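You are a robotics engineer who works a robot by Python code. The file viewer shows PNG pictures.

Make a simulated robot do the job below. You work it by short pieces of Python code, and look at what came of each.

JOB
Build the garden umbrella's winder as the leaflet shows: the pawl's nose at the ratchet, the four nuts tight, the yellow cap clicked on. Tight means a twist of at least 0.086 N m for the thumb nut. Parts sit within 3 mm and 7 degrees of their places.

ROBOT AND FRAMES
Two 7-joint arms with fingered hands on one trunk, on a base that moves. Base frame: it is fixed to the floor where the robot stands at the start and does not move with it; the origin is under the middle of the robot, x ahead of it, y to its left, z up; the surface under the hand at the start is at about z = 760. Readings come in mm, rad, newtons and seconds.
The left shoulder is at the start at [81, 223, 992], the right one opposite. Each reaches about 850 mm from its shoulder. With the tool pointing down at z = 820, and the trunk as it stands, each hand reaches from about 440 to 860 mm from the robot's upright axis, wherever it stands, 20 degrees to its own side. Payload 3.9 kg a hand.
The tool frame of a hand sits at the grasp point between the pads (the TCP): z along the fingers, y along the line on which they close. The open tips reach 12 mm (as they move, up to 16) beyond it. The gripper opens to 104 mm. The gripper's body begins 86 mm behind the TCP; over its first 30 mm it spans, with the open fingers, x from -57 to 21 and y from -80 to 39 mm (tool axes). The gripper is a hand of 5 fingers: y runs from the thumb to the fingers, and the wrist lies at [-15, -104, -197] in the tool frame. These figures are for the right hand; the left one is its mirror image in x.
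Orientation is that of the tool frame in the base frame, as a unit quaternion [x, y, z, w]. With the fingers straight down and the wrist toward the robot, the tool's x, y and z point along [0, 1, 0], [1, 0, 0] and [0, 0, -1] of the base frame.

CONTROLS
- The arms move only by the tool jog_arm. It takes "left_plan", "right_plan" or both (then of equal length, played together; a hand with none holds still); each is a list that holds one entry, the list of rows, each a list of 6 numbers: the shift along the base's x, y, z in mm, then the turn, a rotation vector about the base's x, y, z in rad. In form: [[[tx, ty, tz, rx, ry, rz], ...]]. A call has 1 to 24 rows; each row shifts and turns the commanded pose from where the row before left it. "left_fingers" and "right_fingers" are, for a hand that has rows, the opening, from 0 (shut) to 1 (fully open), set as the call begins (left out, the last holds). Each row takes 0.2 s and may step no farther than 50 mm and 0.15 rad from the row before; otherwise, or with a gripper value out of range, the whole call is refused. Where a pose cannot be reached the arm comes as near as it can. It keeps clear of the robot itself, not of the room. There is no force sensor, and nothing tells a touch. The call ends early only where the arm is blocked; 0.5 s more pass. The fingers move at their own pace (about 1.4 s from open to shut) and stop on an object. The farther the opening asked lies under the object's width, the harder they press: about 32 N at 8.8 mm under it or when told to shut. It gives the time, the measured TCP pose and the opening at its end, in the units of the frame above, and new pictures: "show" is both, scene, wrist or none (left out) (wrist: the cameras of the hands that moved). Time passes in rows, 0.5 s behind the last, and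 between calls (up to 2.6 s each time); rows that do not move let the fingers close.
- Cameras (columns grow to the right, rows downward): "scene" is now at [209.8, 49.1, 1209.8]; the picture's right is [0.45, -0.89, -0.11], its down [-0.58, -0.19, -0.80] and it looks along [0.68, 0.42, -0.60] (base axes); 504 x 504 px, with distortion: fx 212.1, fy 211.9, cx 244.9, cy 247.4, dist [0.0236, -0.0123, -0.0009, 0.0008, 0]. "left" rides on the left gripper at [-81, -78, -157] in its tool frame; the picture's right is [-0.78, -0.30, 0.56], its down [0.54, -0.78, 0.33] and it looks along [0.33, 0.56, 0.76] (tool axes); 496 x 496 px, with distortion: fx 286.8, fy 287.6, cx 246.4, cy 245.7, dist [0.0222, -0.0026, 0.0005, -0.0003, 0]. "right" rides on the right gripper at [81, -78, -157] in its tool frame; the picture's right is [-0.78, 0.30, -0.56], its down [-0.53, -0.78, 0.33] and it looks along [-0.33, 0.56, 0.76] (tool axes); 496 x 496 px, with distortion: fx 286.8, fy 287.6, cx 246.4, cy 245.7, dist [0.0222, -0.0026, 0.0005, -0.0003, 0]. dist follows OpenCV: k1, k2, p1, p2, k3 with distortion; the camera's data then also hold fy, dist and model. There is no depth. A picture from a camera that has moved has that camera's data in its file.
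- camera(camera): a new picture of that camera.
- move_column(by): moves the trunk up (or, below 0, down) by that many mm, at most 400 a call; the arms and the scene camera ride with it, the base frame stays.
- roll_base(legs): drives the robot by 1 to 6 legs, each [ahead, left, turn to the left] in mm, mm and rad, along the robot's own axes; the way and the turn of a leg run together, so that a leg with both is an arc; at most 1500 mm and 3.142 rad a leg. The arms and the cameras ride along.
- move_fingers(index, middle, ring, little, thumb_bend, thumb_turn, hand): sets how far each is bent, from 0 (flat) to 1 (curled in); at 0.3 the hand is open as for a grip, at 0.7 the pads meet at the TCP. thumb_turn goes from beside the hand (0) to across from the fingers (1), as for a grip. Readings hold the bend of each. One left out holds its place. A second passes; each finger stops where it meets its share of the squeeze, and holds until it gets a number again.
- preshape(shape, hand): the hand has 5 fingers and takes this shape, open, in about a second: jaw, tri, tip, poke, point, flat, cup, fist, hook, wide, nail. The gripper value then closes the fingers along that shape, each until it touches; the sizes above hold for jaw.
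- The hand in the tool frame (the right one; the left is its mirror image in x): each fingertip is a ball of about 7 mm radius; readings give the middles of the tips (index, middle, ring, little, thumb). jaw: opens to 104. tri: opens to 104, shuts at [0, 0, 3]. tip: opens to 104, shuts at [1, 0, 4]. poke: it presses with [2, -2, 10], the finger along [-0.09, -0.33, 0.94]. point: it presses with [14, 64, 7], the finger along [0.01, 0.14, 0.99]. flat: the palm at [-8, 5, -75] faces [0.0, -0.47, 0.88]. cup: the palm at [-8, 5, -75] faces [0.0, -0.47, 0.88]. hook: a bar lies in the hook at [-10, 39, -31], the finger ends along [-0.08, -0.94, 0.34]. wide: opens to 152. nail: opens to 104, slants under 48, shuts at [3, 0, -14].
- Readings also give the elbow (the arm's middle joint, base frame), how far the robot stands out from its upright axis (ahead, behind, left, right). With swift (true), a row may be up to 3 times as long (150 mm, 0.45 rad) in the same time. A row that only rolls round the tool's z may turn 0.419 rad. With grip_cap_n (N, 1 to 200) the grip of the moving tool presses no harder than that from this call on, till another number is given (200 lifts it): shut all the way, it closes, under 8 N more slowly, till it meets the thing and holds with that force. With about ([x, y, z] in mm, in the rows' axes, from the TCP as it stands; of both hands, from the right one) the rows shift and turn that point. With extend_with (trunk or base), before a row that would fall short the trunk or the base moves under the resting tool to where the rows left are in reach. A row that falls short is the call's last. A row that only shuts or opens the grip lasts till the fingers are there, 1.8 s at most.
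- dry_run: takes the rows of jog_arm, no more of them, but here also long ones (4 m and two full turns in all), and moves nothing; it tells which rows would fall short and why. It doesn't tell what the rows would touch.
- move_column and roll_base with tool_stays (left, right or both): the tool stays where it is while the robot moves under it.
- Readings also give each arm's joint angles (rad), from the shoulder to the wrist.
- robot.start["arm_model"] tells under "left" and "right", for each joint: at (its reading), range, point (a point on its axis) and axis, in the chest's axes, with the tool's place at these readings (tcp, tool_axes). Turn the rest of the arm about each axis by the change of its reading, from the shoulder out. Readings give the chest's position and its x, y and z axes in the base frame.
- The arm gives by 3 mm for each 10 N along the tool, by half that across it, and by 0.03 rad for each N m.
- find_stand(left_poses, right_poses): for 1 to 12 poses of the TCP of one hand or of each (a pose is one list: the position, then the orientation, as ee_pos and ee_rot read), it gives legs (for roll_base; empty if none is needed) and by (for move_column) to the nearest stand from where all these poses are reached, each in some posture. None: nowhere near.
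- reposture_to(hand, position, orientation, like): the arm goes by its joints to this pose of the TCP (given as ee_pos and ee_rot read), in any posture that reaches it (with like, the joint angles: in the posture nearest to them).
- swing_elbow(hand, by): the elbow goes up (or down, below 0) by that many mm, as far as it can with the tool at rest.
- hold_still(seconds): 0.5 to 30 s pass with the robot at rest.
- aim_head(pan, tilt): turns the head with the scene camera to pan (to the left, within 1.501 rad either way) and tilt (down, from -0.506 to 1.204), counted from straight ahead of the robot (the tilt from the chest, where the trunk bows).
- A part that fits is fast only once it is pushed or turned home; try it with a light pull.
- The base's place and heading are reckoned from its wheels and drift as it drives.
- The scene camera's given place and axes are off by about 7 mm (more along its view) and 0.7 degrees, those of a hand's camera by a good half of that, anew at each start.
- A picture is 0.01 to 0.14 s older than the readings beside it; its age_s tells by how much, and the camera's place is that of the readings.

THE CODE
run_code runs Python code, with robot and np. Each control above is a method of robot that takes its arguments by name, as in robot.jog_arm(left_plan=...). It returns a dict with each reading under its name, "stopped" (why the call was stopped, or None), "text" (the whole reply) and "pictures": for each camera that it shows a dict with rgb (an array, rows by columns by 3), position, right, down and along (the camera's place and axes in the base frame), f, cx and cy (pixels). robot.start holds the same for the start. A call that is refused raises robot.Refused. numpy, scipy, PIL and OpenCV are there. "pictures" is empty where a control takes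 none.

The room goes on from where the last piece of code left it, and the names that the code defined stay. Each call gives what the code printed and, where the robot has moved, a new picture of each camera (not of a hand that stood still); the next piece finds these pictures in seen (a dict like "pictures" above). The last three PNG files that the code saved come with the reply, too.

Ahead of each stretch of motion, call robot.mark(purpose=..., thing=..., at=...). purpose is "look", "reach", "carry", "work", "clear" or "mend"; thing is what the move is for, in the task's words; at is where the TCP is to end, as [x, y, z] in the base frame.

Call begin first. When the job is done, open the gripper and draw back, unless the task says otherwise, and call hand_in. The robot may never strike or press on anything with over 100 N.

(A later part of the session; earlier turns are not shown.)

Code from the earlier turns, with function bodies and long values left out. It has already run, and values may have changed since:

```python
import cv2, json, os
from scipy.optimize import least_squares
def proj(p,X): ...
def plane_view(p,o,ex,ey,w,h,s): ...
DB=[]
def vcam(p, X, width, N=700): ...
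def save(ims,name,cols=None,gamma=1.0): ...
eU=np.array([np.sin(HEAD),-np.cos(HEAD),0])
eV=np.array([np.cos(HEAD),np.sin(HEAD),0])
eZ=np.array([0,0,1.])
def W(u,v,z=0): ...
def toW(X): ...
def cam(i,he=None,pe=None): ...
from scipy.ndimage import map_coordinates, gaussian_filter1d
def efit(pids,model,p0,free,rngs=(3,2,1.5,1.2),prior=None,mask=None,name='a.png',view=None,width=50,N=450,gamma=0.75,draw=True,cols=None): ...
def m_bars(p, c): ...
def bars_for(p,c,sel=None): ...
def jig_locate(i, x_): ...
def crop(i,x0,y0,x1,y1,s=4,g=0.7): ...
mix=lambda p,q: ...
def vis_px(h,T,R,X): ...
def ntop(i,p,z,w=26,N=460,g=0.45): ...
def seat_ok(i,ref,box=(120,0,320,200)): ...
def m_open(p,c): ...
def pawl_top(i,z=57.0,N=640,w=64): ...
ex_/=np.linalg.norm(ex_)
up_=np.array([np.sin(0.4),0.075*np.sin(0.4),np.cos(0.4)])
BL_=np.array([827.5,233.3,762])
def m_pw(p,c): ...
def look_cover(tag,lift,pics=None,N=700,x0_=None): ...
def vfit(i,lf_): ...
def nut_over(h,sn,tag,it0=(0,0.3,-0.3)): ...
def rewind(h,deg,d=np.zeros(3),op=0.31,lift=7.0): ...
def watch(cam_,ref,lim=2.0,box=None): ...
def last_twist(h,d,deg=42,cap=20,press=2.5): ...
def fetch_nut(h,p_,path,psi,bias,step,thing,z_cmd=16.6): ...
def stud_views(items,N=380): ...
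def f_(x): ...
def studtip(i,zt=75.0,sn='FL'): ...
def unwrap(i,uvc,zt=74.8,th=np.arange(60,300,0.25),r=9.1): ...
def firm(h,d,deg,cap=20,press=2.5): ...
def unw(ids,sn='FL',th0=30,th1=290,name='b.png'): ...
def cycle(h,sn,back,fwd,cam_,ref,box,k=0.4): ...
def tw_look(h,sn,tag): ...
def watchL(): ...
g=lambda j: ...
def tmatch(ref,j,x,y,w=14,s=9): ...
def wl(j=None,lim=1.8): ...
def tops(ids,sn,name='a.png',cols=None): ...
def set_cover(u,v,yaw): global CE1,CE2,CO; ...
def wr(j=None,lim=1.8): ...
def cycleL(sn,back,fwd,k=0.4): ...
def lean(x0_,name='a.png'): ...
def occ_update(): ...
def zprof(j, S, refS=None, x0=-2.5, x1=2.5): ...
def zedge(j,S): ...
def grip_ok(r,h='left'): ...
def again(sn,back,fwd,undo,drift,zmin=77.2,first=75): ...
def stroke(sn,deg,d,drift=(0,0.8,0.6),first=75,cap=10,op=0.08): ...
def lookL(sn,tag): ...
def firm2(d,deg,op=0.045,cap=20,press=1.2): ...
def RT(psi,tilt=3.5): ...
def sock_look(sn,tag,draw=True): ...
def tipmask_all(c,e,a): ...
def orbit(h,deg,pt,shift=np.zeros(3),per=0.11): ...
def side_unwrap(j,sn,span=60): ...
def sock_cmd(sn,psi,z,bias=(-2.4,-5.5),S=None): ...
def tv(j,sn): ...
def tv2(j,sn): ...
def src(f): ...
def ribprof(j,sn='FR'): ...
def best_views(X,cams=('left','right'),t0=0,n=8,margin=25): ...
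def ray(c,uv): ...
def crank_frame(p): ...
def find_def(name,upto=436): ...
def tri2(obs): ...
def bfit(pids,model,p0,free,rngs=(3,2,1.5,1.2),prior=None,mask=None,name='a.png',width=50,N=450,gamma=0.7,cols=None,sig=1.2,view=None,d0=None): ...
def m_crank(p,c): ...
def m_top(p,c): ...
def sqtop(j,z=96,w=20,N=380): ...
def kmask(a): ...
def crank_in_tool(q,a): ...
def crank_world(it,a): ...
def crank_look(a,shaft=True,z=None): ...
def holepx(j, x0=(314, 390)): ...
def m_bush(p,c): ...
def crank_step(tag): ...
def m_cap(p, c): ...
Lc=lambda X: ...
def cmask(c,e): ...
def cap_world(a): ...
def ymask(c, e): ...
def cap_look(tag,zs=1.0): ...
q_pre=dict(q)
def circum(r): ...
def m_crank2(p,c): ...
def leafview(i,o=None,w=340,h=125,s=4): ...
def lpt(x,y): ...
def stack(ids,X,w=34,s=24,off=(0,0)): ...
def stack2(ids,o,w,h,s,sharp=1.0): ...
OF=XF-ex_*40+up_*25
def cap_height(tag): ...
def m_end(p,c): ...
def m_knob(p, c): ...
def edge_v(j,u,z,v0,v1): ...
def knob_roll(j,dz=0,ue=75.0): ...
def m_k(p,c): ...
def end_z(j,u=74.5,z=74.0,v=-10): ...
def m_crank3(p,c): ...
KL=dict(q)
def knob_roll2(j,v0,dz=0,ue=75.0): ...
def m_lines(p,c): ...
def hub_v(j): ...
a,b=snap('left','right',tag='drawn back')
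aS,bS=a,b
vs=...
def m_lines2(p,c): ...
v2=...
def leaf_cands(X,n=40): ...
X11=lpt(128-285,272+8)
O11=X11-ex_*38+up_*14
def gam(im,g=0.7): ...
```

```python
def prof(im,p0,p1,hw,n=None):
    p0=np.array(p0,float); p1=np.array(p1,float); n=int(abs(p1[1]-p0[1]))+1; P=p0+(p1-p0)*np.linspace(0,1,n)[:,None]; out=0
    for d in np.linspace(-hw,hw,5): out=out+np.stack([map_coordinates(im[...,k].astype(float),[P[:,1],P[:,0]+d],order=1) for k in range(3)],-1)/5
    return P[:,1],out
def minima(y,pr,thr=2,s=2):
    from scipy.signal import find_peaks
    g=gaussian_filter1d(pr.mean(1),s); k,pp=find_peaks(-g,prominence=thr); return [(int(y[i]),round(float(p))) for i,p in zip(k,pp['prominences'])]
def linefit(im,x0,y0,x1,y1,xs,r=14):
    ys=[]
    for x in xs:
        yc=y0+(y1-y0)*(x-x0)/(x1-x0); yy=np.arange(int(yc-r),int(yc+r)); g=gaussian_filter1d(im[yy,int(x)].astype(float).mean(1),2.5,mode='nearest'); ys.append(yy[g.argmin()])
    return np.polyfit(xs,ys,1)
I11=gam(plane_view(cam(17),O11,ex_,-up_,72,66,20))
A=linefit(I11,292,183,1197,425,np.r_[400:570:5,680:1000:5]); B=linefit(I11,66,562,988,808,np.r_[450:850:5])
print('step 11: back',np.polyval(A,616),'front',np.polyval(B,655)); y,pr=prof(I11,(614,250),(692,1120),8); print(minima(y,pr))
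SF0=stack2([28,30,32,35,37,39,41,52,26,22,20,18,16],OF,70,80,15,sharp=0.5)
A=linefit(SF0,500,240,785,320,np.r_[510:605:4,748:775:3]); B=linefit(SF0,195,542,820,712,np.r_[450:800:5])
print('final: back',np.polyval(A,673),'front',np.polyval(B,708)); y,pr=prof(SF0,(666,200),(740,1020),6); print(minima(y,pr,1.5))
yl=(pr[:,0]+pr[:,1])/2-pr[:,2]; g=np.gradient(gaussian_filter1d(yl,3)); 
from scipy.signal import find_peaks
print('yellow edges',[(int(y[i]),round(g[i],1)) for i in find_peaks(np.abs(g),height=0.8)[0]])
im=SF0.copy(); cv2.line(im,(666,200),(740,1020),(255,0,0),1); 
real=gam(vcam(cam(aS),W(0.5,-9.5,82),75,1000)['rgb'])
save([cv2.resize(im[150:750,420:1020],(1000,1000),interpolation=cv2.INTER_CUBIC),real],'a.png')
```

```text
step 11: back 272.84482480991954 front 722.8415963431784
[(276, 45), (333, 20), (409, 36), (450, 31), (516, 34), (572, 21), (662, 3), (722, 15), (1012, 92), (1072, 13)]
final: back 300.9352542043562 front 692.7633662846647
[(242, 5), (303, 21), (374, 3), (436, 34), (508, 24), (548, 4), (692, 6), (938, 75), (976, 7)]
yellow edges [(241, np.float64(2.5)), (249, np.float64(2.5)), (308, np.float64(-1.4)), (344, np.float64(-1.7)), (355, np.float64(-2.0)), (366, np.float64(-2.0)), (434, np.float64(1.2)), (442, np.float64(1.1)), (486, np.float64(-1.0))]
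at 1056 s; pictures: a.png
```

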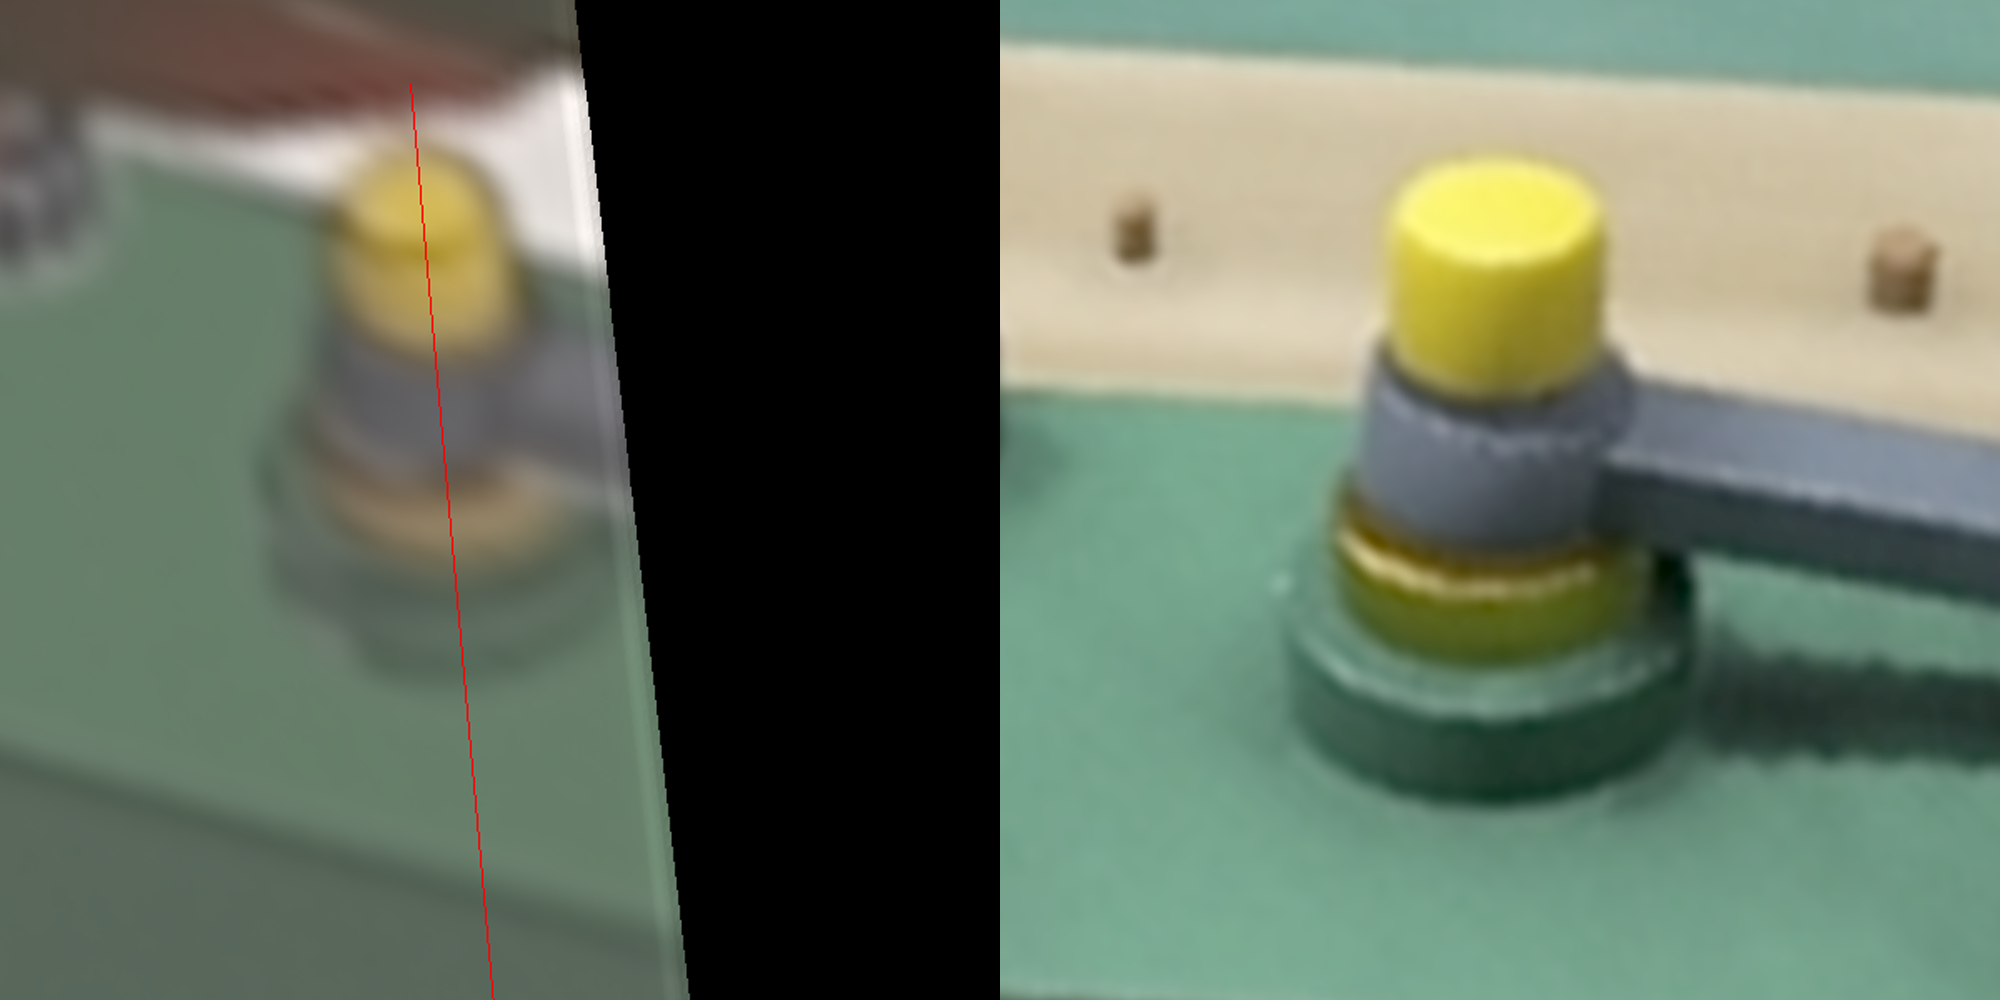

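```python
def leaf_frame(x):
    # x: distance v of the lower edge at u=150, yaw, lean
    yaw,lean_=np.radians(x[1]),np.radians(x[2]); e=np.cos(yaw)*eU+np.sin(yaw)*eV; back=np.cross(eZ,e); upv=np.cos(lean_)*eZ+np.sin(lean_)*back
    return W(150,x[0],0),e,upv
print(toW(BL_).round(1),(ex_@eU).round(3),(ex_@eV).round(3),(up_@eU).round(3),(up_@eV).round(3))
ids=[662,612,583,587,146,142,484,17,581]
def rect(i,x,w=330,h=200,s=2.0,o=(-70,215)):
    O,e,u_=leaf_frame(x); return plane_view(cam(i),O+e*o[0]+u_*o[1],e,-u_,w,h,s)
X0=np.array([238,3.0,20.])
save([gam(rect(i,X0)) for i in ids],'a.png',3)
```

```text
[ 84.6 237.   -6. ] 0.998 -0.065 0.025 0.39
at 1056 s; pictures: a.png
```

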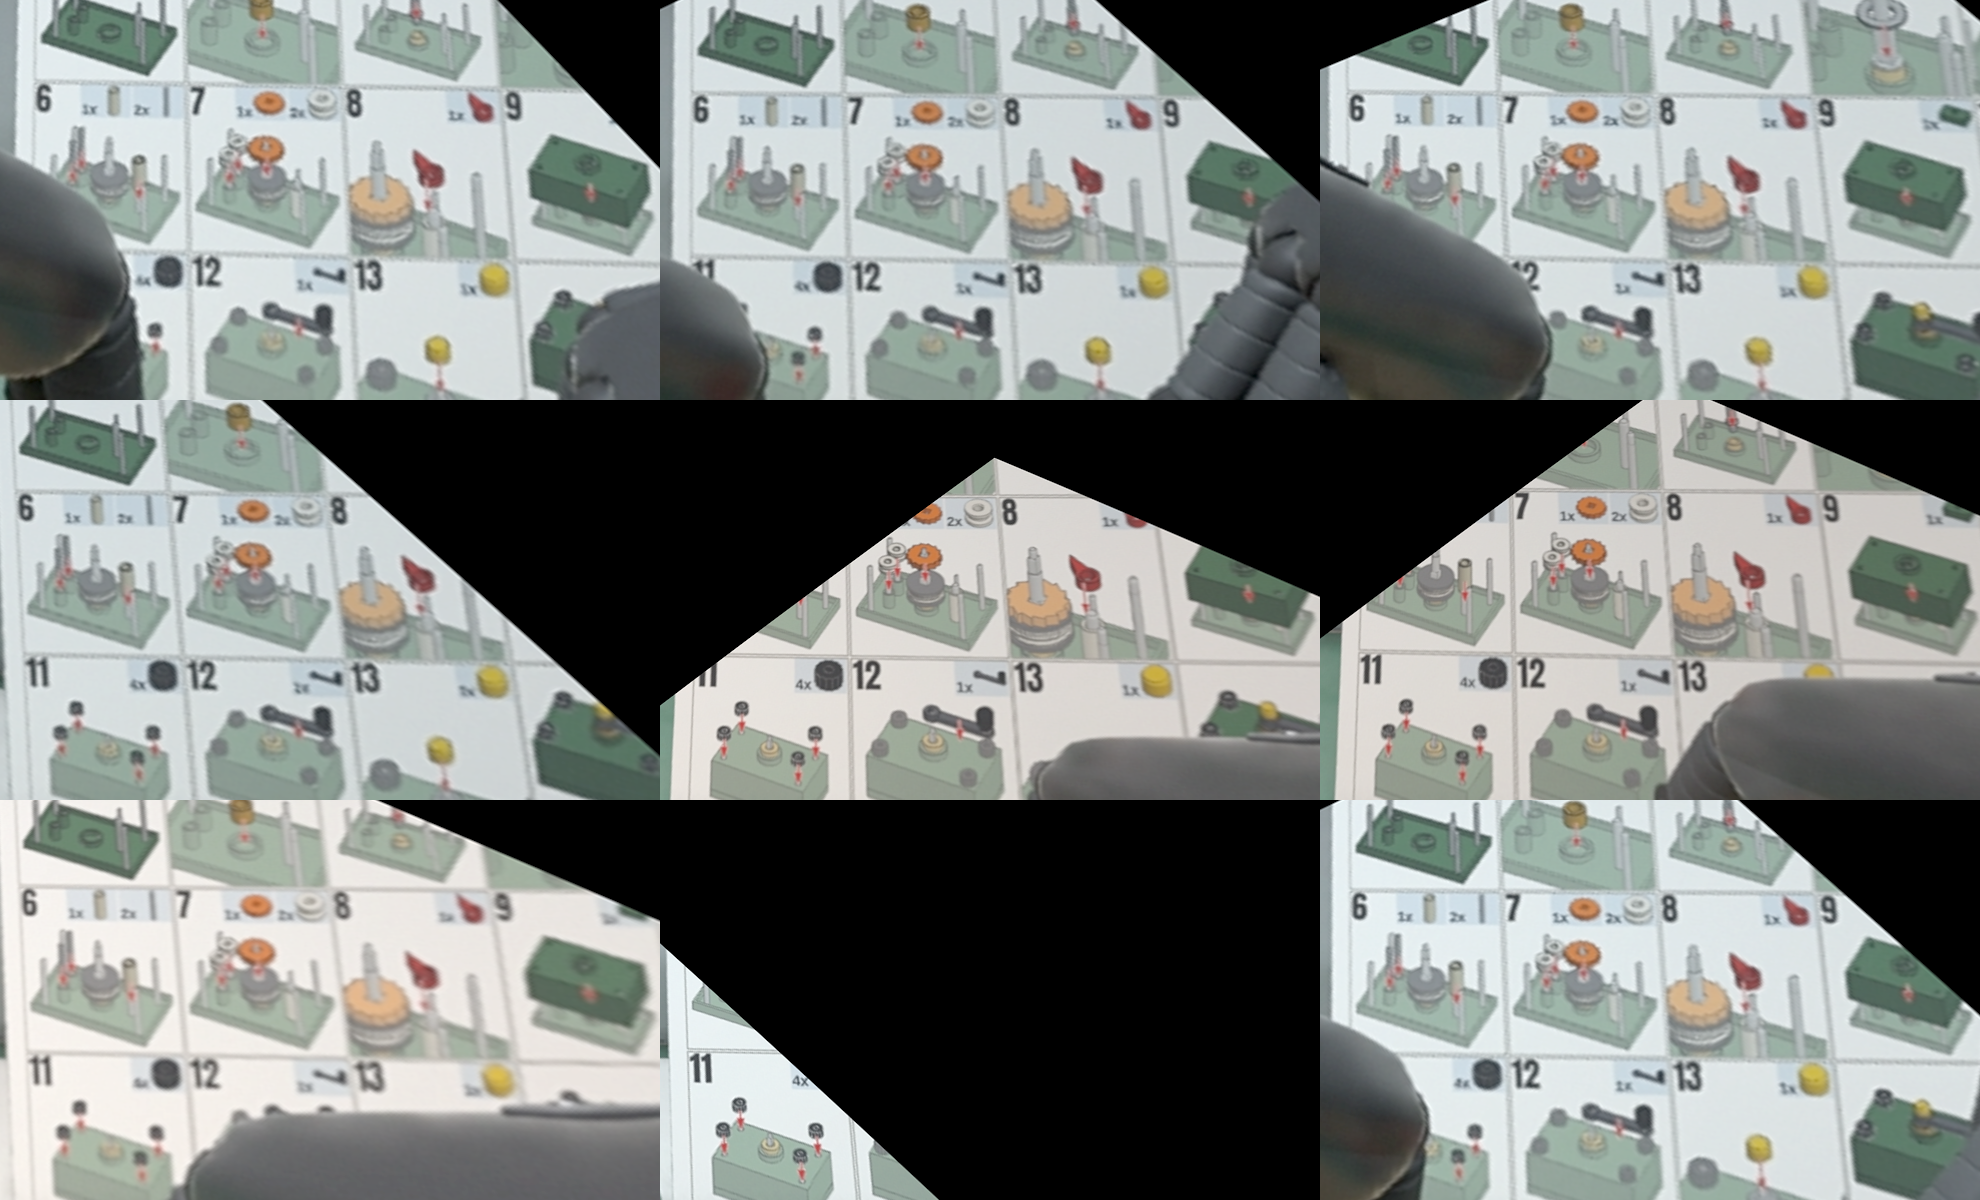

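```python
obs={662:((0,0),{(0,1):(35,81),(1,1):(188,86),(2,1):(345,89),(3,1):(503,92),(1,2):(190,255),(2,2):(353,260),(3,2):(517,264)}),
     142:((1320,400),{(1,1):(1513,490),(2,1):(1665,492),(3,1):(1822,493),(0,2):(1358,651),(1,2):(1514,656),(2,2):(1675,660),(3,2):(1838,664)}),
     581:((1320,800),{(0,1):(1350,890),(1,1):(1503,893),(2,1):(1660,896),(3,1):(1819,899),(1,2):(1513,1058),(2,2):(1673,1060),(3,2):(1837,1063)}),
     484:((0,800),{(0,1):(20,886),(1,1):(176,889),(2,1):(333,891),(3,1):(492,892),(0,2):(27,1049),(1,2):(188,1054),(2,2):(352,1058),(3,2):(517,1061)})}
O,e,u_=leaf_frame(X0); UV=[]
for i,(off,d) in obs.items():
    for (cx,cy),(x,y) in d.items(): UV.append((i,cx,cy,proj(cam(i),(O+e*(-70+(x-off[0])/2)+u_*(215-(y-off[1])/2))[None])[0]))
def res(p):
    O,e,u_=leaf_frame(p[:3]); return np.concatenate([proj(cam(i),(O+e*(p[3]+cx*p[5])+u_*(p[4]-cy*p[6]))[None])[0]-uv for i,cx,cy,uv in UV])
s_=least_squares(res,np.r_[X0,-55,250,78,82],loss='soft_l1'); print(s_.x.round(2),np.sqrt((s_.fun**2).mean())); LP=s_.x
LO2,LE,LU=leaf_frame(LP[:3])
def cell(i,cx,cy,s=8,m=2): return plane_view(cam(i),LO2+LE*(LP[3]+cx*LP[5]-m)+LU*(LP[4]-cy*LP[6]+m),LE,-LU,int(LP[5])+2*m,int(LP[6])+2*m,s)
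save([gam(cell(i,cx,2,6)) for i,cx in ((17,0),(146,1),(28,3),(146,3),(583,3),(587,3),(470,3),(83,3))],'a.png',4)
```

```text
[231.26   0.04  29.47 -54.26 265.19  80.43  87.51] 0.7375912929666992
at 1056 s; pictures: none, as the robot has not moved
```

```python
save([gam(cell(i,cx,2,5.5)) for i,cx in ((17,0),(146,1),(28,3),(146,3),(583,3),(587,3),(470,3),(83,3))],'a.png',4)
```

```text
at 1056 s; pictures: a.png
```

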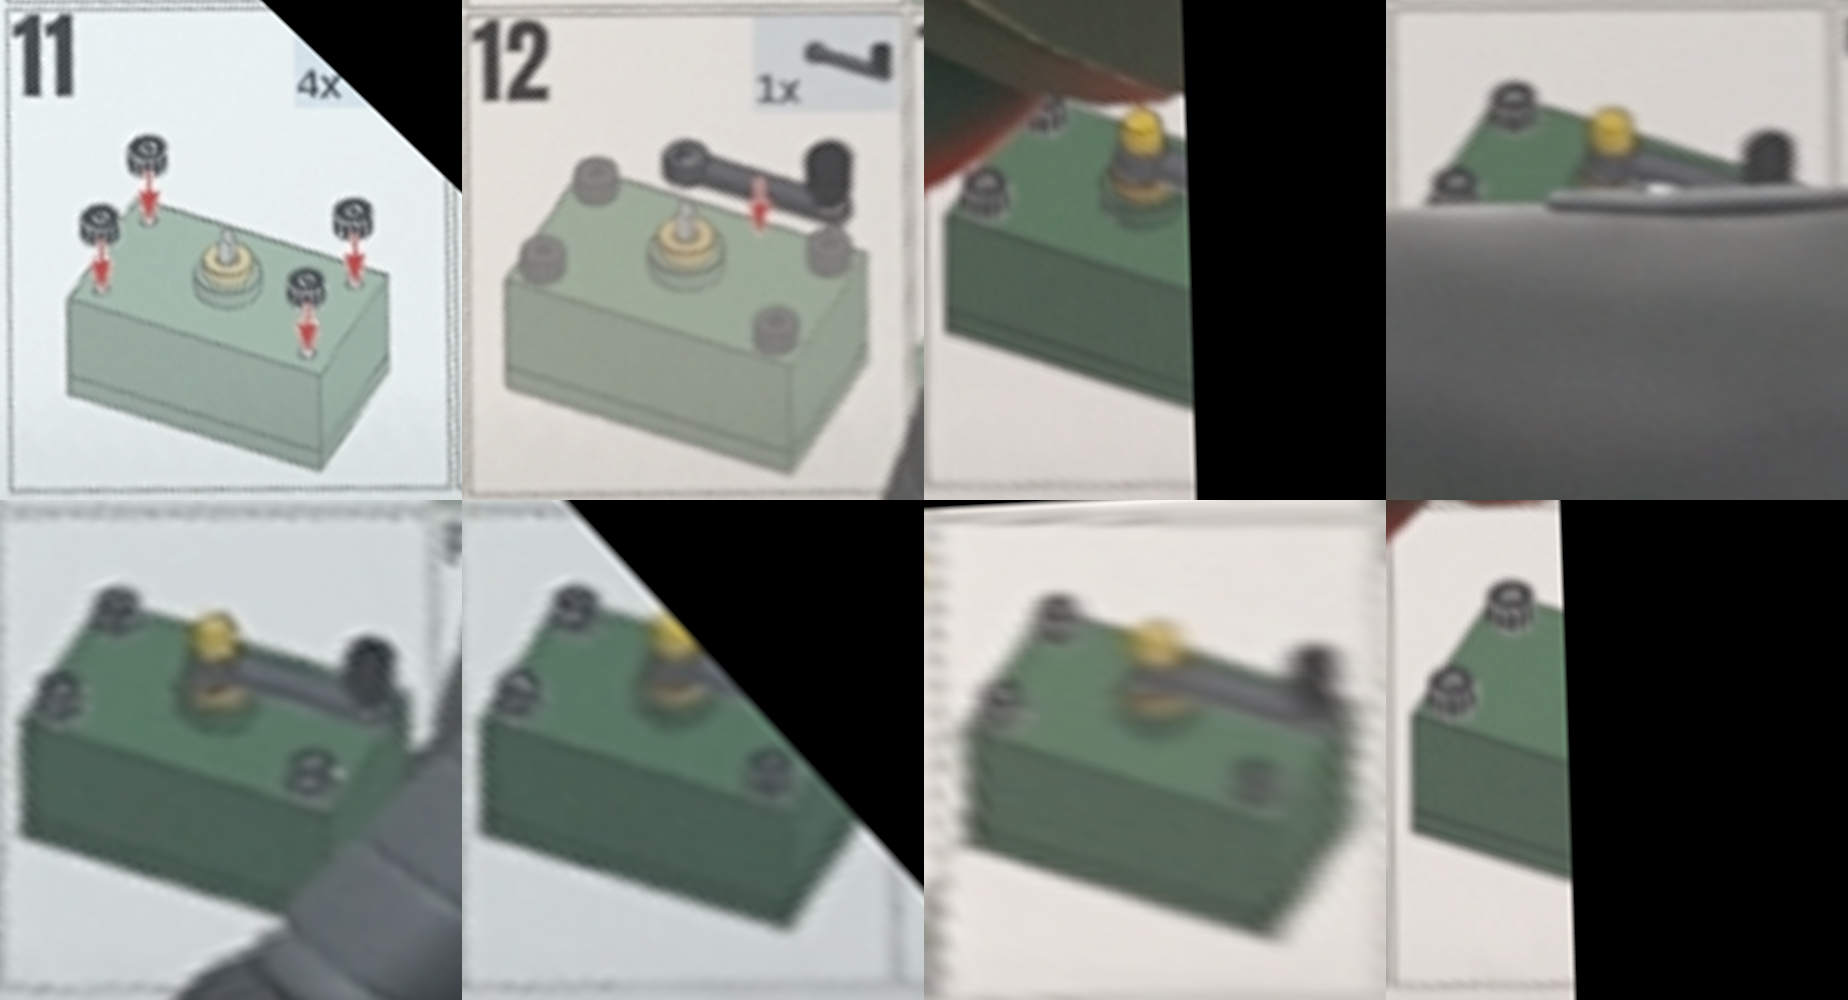

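```python
S_=16
def dproj(P,x):
    az,el,s,ox,oy=x[:5]; az=np.radians(az); el=np.radians(el); P=np.atleast_2d(P)
    r=P[:,0]*np.cos(az)+P[:,1]*np.sin(az); d=-P[:,0]*np.sin(az)+P[:,1]*np.cos(az)
    X=s*r; Y=-s*((P[:,2]-63.9)*np.cos(el)+d*np.sin(el)); th=x[5] if len(x)>5 else 0; sh=x[6] if len(x)>6 else 0
    return np.c_[ox+X*np.cos(th)-Y*np.sin(th)+sh*Y,oy+X*np.sin(th)+Y*np.cos(th)]
def dcirc(z,r,a0=0,a1=360,n=40,c=(0,0),az=22): 
    t=np.radians(np.linspace(a0,a1,n)-90+az); return np.c_[c[0]+r*np.cos(t),c[1]+r*np.sin(t),np.full(n,z)]
A_,B_=65.9,38.9
def L3(a,b,n=30,m=0.05): return np.array(a,float)+np.linspace(m,1-m,n)[:,None]*(np.array(b,float)-np.array(a,float))
def dfit(im,curves,x0,free,rg=(14,9,6),mode='edge'):
    x=np.array(x0,float); g=im.astype(float)
    for r_ in rg:
        E=[]
        for P,kind in curves:
            uv=dproj(P,x); t=np.gradient(uv,axis=0); t/=np.linalg.norm(t,axis=1)[:,None]; n=np.c_[-t[:,1],t[:,0]]; s=np.arange(-r_-10,r_+10.1,0.5)
            q=uv[:,None]+s[None,:,None]*n[:,None]; pr=map_coordinates(g.mean(2),[q[...,1],q[...,0]],order=1); pr=gaussian_filter1d(pr,2,axis=0)
            sc=np.abs(gaussian_filter1d(pr,5,axis=1,order=1)) if kind=='e' else gaussian_filter1d(pr,6,axis=1,order=2)
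            sc[:,np.abs(s)>r_]=-9; E.append((P,uv+s[sc.argmax(1)][:,None]*n,n))
        def f(y):
            z=x.copy(); z[free]=y; return np.concatenate([((dproj(P,z)-e)*n).sum(1) for P,e,n in E])
        r=least_squares(f,x[free],loss='cauchy',f_scale=2); x[free]=r.x
    print(x.round(3),'res',[round(float(np.median(((dproj(P,x)-e)*n).sum(1))),1) for P,e,n in E]); return x
I11=gam(cell(17,0,2,S_))
cv11=[(L3((-A_,-B_,63.9),(A_,-B_,63.9)),'l'),(L3((-A_,-B_,15.35),(A_,-B_,15.35)),'l'),(L3((-40,B_,63.9),(40,B_,63.9)),'l'),(L3((-A_,-B_,60),(-A_,-B_,8)),'l'),(L3((A_,-B_,60),(A_,-B_,8)),'l'),(L3((A_,B_,60),(A_,B_,8)),'l'),(L3((A_,-B_,63.9),(A_,B_,63.9)),'l'),(L3((-A_,-B_,5),(A_,-B_,5)),'l')]
k=S_/5.5; x11=dfit(I11,cv11,[24,41,2.1*k,228*k,286*k,0,0],[0,1,2,3,4,5,6],rg=(25,14,9,6))
def draw(im,x,Ps,col=(255,0,0),up=1):
    for P in Ps:
        for p in dproj(P,x): cv2.circle(im,(int(p[0]*up*4),int(p[1]*up*4)),4,col,-1,cv2.LINE_AA,2)
az=x11[0]; im=cv2.resize(I11,None,fx=3,fy=3,interpolation=cv2.INTER_CUBIC)
draw(im,x11,[dcirc(63.9,15.6,-90,90,az=az),dcirc(73.3,15.6,-110,110,az=az),dcirc(81.8,11.8,az=az),dcirc(100.6,2.6,n=14,az=az),L3((-3,-3,94.4),(3,-3,94.4),6,0),L3((3,-3,94.4),(3,3,94.4),6,0)]+[c[0] for c in cv11],up=3)
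c=(dproj([0,0,78],x11)[0]*3).astype(int); o11=im[c[1]-480:c[1]+480,c[0]-480:c[0]+480]
save([o11],'a.png')
```

```text
[ 23.671  42.271   6.096 663.758 835.418   0.006  -0.009] res [0.4, -0.7, 1.0, 1.5, 0.3, -1.1, -0.7, -5.7]
at 1056 s; pictures: a.png
```

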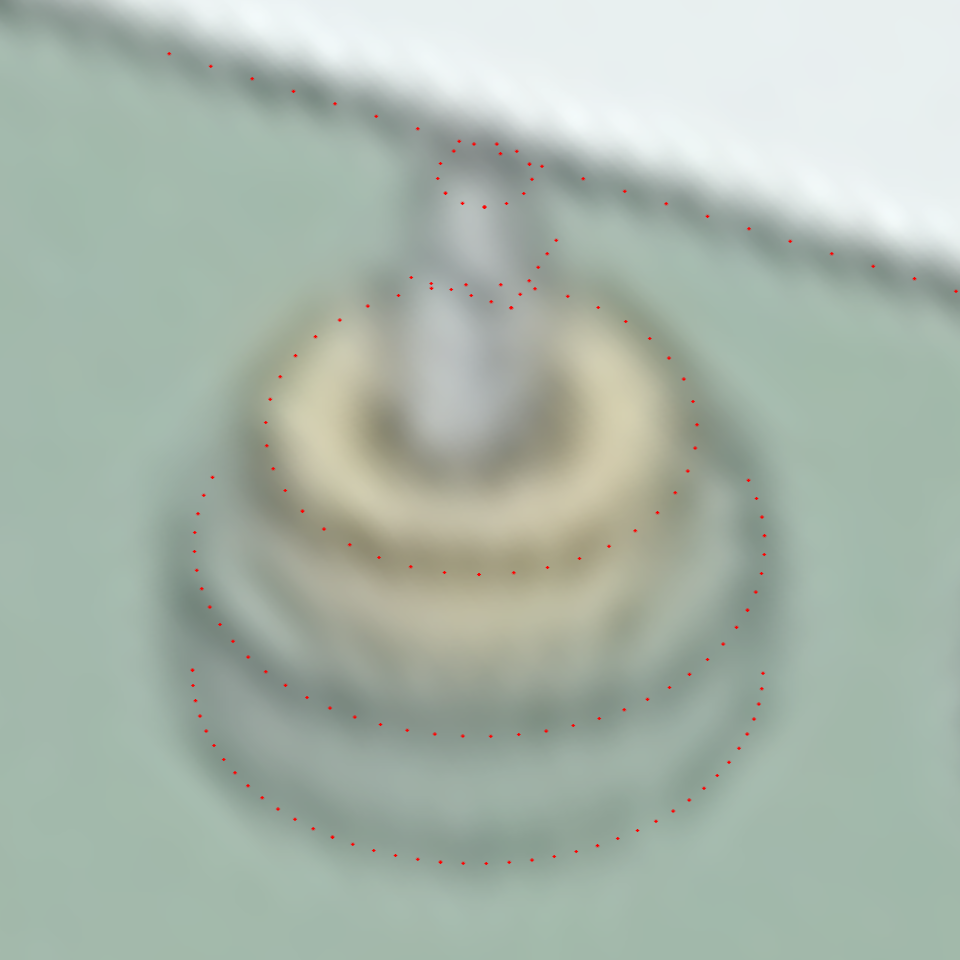

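```python
for f in [cell,dproj,dfit,dcirc,draw]:
    try:
        src(f)
    except Exception as e:
        print('err',e)
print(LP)
import os
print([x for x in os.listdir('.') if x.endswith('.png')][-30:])
```

```text
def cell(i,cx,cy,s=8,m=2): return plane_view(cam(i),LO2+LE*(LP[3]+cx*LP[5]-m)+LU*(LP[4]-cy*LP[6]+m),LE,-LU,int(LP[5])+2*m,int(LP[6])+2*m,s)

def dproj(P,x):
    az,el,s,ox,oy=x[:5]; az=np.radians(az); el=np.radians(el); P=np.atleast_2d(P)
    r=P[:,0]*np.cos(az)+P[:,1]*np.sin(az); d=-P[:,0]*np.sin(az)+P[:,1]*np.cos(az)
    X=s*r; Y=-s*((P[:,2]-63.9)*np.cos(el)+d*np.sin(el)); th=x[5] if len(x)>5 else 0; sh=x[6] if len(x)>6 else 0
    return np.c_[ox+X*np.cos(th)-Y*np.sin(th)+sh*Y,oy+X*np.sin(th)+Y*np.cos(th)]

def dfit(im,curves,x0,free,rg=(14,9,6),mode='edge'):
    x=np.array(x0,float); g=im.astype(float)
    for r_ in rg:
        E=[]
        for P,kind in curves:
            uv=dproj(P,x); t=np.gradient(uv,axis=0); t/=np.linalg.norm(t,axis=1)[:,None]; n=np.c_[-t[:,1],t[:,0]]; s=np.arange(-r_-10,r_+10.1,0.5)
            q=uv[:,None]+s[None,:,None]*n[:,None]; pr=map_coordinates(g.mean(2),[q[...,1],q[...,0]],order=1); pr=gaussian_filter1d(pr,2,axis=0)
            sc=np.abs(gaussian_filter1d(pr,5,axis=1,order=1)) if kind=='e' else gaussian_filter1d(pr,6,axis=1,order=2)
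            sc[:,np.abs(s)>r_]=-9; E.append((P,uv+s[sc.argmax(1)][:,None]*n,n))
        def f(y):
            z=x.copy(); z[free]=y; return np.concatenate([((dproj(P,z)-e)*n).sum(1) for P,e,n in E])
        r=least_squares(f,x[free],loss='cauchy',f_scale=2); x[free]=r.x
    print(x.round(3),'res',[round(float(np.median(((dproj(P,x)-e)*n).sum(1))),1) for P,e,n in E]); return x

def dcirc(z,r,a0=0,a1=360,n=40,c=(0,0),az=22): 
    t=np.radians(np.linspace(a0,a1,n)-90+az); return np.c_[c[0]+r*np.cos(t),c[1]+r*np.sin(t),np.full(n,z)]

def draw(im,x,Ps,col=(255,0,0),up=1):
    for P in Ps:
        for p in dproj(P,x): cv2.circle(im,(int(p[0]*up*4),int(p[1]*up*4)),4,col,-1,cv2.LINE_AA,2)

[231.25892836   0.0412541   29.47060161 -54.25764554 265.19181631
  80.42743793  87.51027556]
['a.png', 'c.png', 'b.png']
at 1056 s; pictures: none, as the robot has not moved
```

```python
ims=[]
for i in (28,146,583):
    row=[]
    for cx in (2,3):
        im=cell(i,cx,2,s=7)
        row.append(im)
    ims.append(np.hstack(row))
print([m.shape for m in ims])
from PIL import Image
Image.fromarray(ims[0]).save('a.png'); Image.fromarray(ims[1]).save('b.png'); Image.fromarray(ims[2]).save('c.png')
```

```text
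[(637, 1176, 3), (637, 1176, 3), (637, 1176, 3)]
at 1056 s; pictures: a.png, b.png, c.png
```

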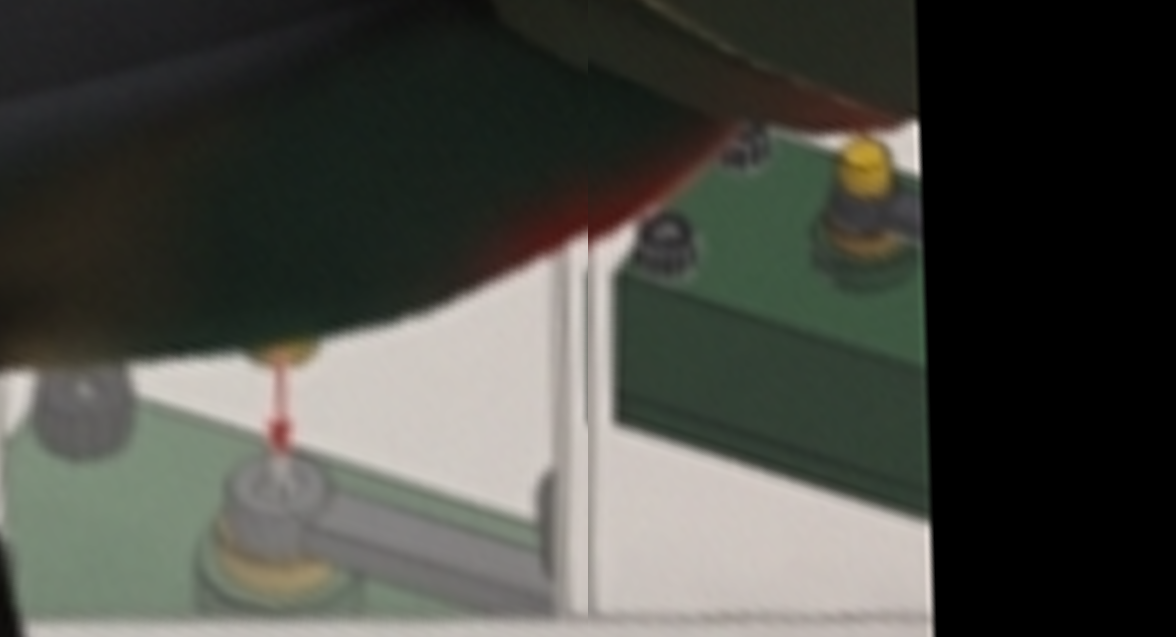

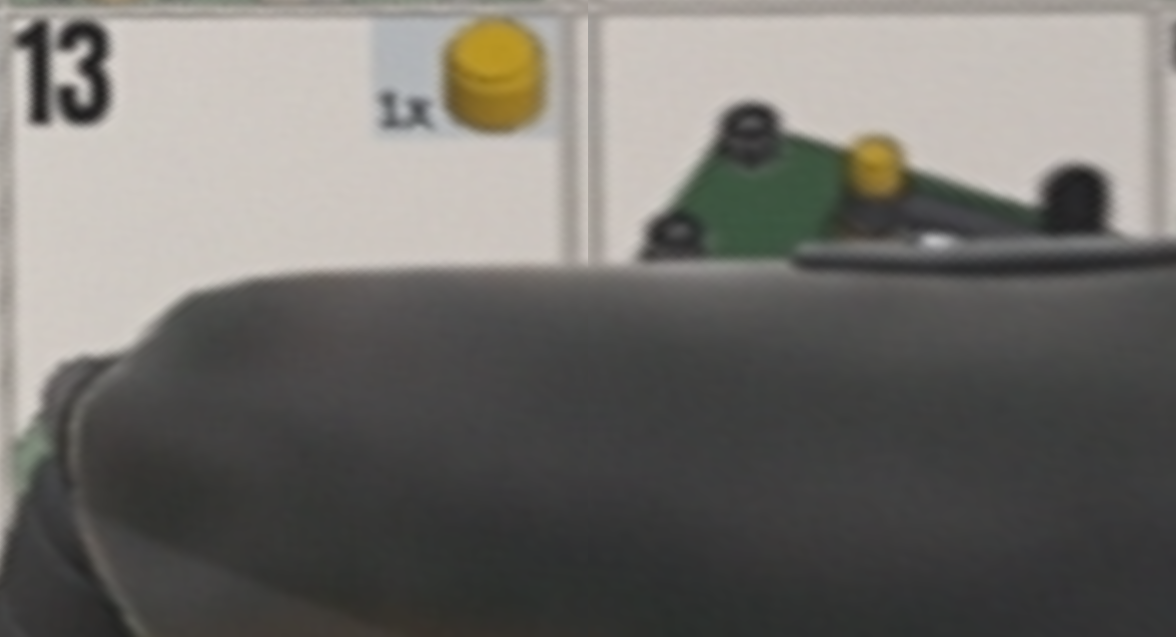

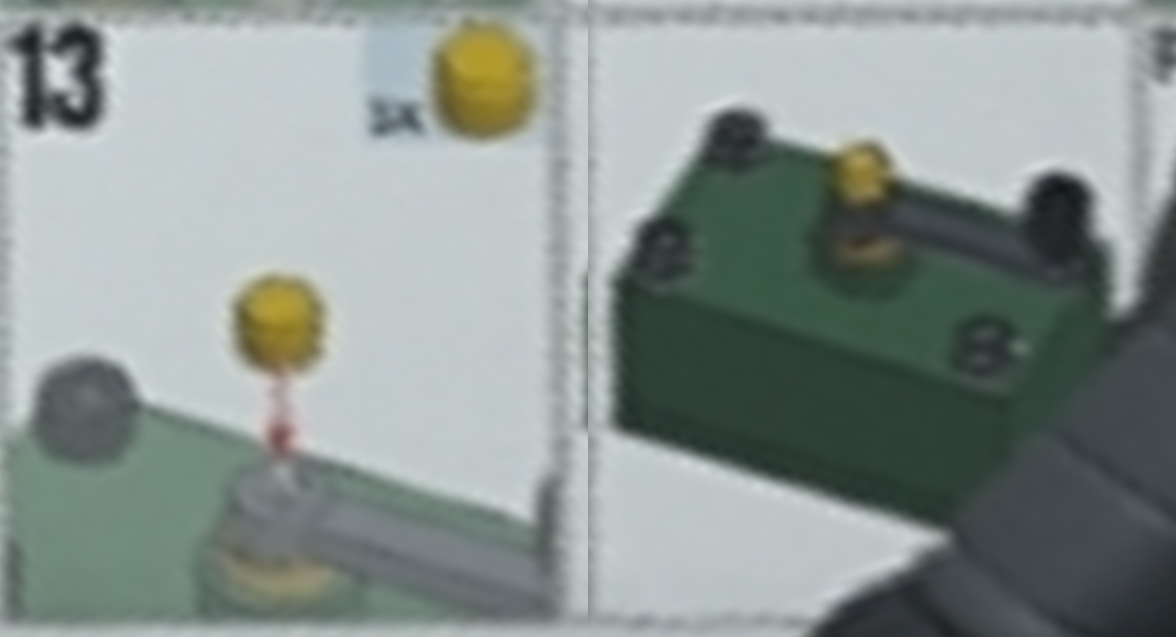

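```python
for f in [m_cap,m_lines,m_crank3,end_z,knob_roll2,efit]:
    try: src(f)
    except Exception as e: print('err',e)
def fin(i,s=24,x0=0,y0=10,w=50,h=55,cx=3):
    return plane_view(cam(i),LO2+LE*(LP[3]+cx*LP[5]+x0)+LU*(LP[4]-2*LP[6]-y0),LE,-LU,w,h,s)
tiles=[]
for i in range(14,56):
    try:
        t=fin(i,s=4); 
        t=np.ascontiguousarray(t); cv2.putText(t,str(i),(2,16),0,0.6,(255,255,0),2); tiles.append(t)
    except Exception as e: pass
while len(tiles)%9: tiles.append(np.zeros_like(tiles[0]))
Image.fromarray(np.vstack([np.hstack(tiles[k:k+9]) for k in range(0,len(tiles),9)])).save('a.png')
```

```text
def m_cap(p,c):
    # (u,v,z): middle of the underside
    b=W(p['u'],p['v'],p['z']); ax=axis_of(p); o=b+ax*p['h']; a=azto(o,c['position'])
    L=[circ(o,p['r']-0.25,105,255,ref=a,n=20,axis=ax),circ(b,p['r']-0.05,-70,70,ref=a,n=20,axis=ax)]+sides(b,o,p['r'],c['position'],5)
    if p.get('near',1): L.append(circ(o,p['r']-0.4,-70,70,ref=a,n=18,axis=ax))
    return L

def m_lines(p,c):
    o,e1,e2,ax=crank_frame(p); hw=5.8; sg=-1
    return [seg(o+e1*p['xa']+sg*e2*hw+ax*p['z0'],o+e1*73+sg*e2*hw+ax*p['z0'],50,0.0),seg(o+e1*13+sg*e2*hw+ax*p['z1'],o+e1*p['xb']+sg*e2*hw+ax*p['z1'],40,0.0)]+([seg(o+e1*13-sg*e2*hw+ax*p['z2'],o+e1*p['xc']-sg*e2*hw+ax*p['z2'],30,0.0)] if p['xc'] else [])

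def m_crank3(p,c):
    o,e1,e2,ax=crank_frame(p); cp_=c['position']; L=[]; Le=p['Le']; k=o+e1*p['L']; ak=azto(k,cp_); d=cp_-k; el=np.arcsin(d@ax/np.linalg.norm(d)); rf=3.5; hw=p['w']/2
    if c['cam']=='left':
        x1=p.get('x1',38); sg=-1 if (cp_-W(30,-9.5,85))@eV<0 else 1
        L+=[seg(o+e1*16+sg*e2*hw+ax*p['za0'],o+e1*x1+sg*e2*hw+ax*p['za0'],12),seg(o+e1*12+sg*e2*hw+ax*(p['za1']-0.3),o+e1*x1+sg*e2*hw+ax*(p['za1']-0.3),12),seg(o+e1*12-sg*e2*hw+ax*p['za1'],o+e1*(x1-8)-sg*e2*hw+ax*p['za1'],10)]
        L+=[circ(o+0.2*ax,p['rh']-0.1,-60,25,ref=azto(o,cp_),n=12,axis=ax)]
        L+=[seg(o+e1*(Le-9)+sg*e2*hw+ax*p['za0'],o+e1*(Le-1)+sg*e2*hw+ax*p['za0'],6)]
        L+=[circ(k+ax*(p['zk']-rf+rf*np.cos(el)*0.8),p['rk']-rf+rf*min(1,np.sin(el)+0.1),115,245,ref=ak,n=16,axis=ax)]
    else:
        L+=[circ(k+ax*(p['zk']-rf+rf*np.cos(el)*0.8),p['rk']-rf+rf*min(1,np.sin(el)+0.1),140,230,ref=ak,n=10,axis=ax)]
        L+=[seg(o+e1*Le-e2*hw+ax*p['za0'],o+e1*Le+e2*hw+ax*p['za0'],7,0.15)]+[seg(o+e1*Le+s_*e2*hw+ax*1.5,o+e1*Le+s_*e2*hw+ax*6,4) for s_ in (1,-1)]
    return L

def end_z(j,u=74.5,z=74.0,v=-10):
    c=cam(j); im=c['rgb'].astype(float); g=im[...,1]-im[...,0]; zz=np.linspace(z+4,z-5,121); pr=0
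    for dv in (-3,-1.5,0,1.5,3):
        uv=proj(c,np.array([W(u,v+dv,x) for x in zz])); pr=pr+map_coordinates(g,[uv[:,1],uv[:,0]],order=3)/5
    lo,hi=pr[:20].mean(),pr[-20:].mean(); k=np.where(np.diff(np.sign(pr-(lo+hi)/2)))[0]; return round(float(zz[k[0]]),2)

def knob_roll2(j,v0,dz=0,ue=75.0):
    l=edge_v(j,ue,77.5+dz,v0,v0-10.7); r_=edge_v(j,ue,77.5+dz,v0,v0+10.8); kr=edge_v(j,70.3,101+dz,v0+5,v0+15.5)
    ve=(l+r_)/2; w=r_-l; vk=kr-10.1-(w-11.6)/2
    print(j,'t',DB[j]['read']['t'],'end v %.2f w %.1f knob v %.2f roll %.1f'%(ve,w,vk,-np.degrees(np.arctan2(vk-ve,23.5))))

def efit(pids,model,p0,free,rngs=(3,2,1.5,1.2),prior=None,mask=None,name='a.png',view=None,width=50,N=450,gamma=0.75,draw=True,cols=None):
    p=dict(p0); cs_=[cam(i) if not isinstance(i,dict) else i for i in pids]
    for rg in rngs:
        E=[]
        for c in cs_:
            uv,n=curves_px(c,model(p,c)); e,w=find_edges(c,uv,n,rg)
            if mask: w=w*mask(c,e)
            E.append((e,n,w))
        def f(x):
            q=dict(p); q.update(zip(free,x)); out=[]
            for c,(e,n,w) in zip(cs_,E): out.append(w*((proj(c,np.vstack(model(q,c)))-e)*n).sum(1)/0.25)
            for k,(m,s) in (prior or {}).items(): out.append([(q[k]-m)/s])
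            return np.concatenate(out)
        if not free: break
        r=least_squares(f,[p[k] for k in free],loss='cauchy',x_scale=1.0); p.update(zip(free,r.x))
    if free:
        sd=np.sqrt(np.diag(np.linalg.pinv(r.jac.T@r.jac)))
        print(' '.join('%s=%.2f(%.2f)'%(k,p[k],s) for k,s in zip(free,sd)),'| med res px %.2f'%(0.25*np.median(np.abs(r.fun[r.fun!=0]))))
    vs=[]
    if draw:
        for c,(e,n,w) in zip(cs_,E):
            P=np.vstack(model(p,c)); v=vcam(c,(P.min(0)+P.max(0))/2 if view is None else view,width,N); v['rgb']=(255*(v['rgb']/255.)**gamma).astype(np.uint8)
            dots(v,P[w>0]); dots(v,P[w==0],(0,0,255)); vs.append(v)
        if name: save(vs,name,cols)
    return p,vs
at 1056 s; pictures: a.png
```

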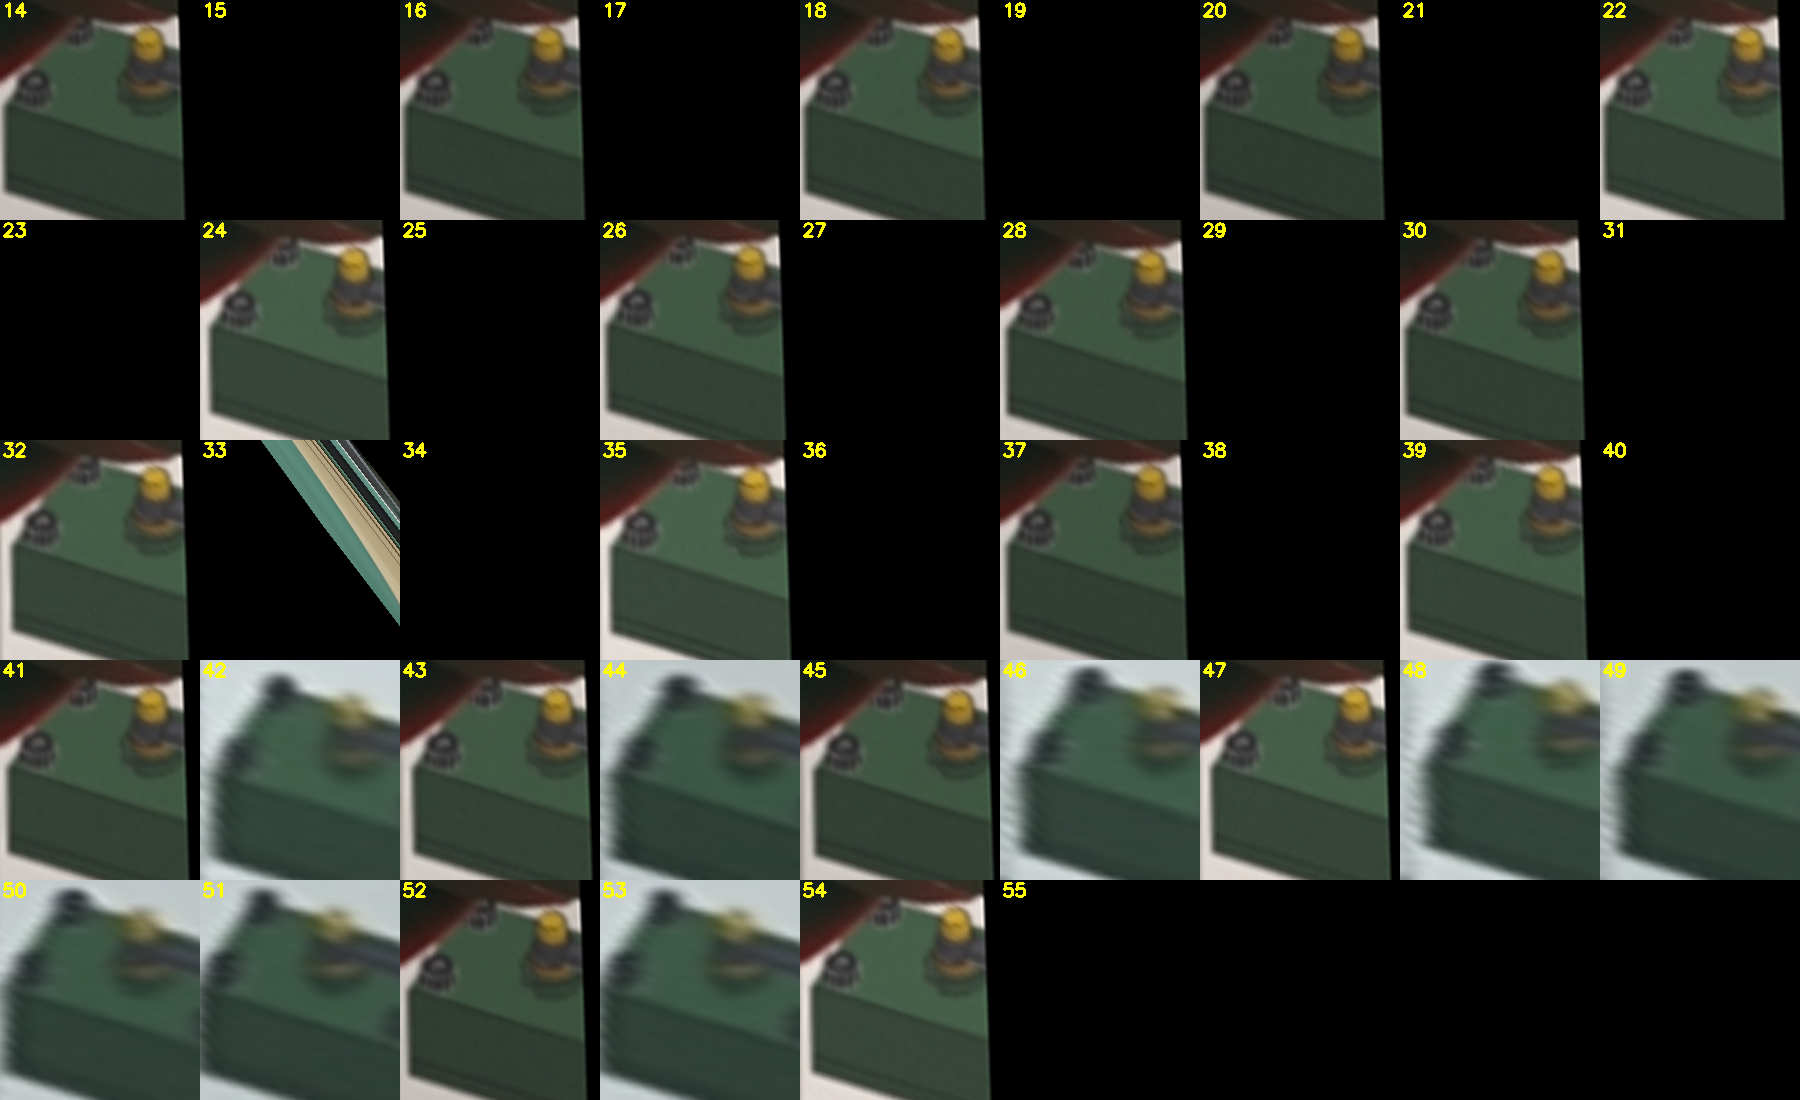

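```python
ids=[14,16,18,20,22,24,26,28,30,32,35,37,39,41,43,45,47,52,54]
S=24
ref=fin(28,s=S,x0=-3,y0=10,w=52,h=62).astype(np.float32)
acc=np.zeros_like(ref); n=0
gref=cv2.GaussianBlur(ref.mean(2),(0,0),6)
mask=np.zeros(gref.shape,np.uint8); mask[int(7*S):int(55*S),int(3*S):int(45.5*S)]=1
mask[:int(25*S),:int(8*S)]=0; mask[:int(15*S),:int(21*S)]=0
for i in ids:
    t=fin(i,s=S,x0=-3,y0=10,w=52,h=62).astype(np.float32)
    g=cv2.GaussianBlur(t.mean(2),(0,0),6)
    # init from the yellow blob
    def yb(a):
        m=(a[...,0]>120)&(a[...,1]>90)&(a[...,2]<60); m[int(19*S):]=0; yy,xx=np.nonzero(m); return np.array([xx.mean(),yy.mean()])
    d=yb(t)-yb(ref)
    M=np.array([[1,0,d[0]],[0,1,d[1]]],np.float32)
    tw=cv2.warpAffine(t,M,ref.shape[1::-1],flags=cv2.INTER_LINEAR|cv2.WARP_INVERSE_MAP)
    g=cv2.GaussianBlur(tw.mean(2),(0,0),6)
    M2=np.eye(2,3,dtype=np.float32)
    try:
        cc,M2=cv2.findTransformECC(gref,g,M2,cv2.MOTION_AFFINE,(3,60,1e-6),mask,1)
    except Exception as e:
        print(i,'fail'); continue
    tw=cv2.warpAffine(tw,M2,ref.shape[1::-1],flags=cv2.INTER_LINEAR|cv2.WARP_INVERSE_MAP)
    acc+=tw; n+=1
    print(i,round(cc,3),M2.round(3).ravel())
FIN=acc/n
Image.fromarray((255*(FIN/255)**0.7).clip(0,255).astype(np.uint8)).save('a.png')
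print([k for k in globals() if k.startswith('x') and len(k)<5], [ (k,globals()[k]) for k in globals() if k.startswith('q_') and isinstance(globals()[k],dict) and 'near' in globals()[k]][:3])
```

```text
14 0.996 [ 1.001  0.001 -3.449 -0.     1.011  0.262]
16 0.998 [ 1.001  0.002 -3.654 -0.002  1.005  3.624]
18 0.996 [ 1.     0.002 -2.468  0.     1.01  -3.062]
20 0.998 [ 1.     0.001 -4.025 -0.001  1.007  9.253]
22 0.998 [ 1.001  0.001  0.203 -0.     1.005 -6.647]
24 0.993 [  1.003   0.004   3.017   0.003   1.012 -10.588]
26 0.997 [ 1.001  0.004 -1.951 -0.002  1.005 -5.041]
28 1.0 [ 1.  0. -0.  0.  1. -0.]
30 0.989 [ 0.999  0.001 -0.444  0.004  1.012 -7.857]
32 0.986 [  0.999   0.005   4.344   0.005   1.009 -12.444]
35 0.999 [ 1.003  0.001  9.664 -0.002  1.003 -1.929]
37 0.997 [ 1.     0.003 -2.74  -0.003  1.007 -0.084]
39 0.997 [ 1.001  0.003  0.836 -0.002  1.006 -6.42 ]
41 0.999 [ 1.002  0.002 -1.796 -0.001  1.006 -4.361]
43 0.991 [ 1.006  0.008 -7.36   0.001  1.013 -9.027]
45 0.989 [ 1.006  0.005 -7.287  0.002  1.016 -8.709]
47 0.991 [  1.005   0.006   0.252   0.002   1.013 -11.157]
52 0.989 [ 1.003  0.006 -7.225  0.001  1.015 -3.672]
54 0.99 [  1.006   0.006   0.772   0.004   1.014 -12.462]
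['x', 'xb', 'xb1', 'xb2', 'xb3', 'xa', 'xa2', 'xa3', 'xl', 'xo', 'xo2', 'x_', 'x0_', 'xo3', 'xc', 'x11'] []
at 1056 s; pictures: a.png
```

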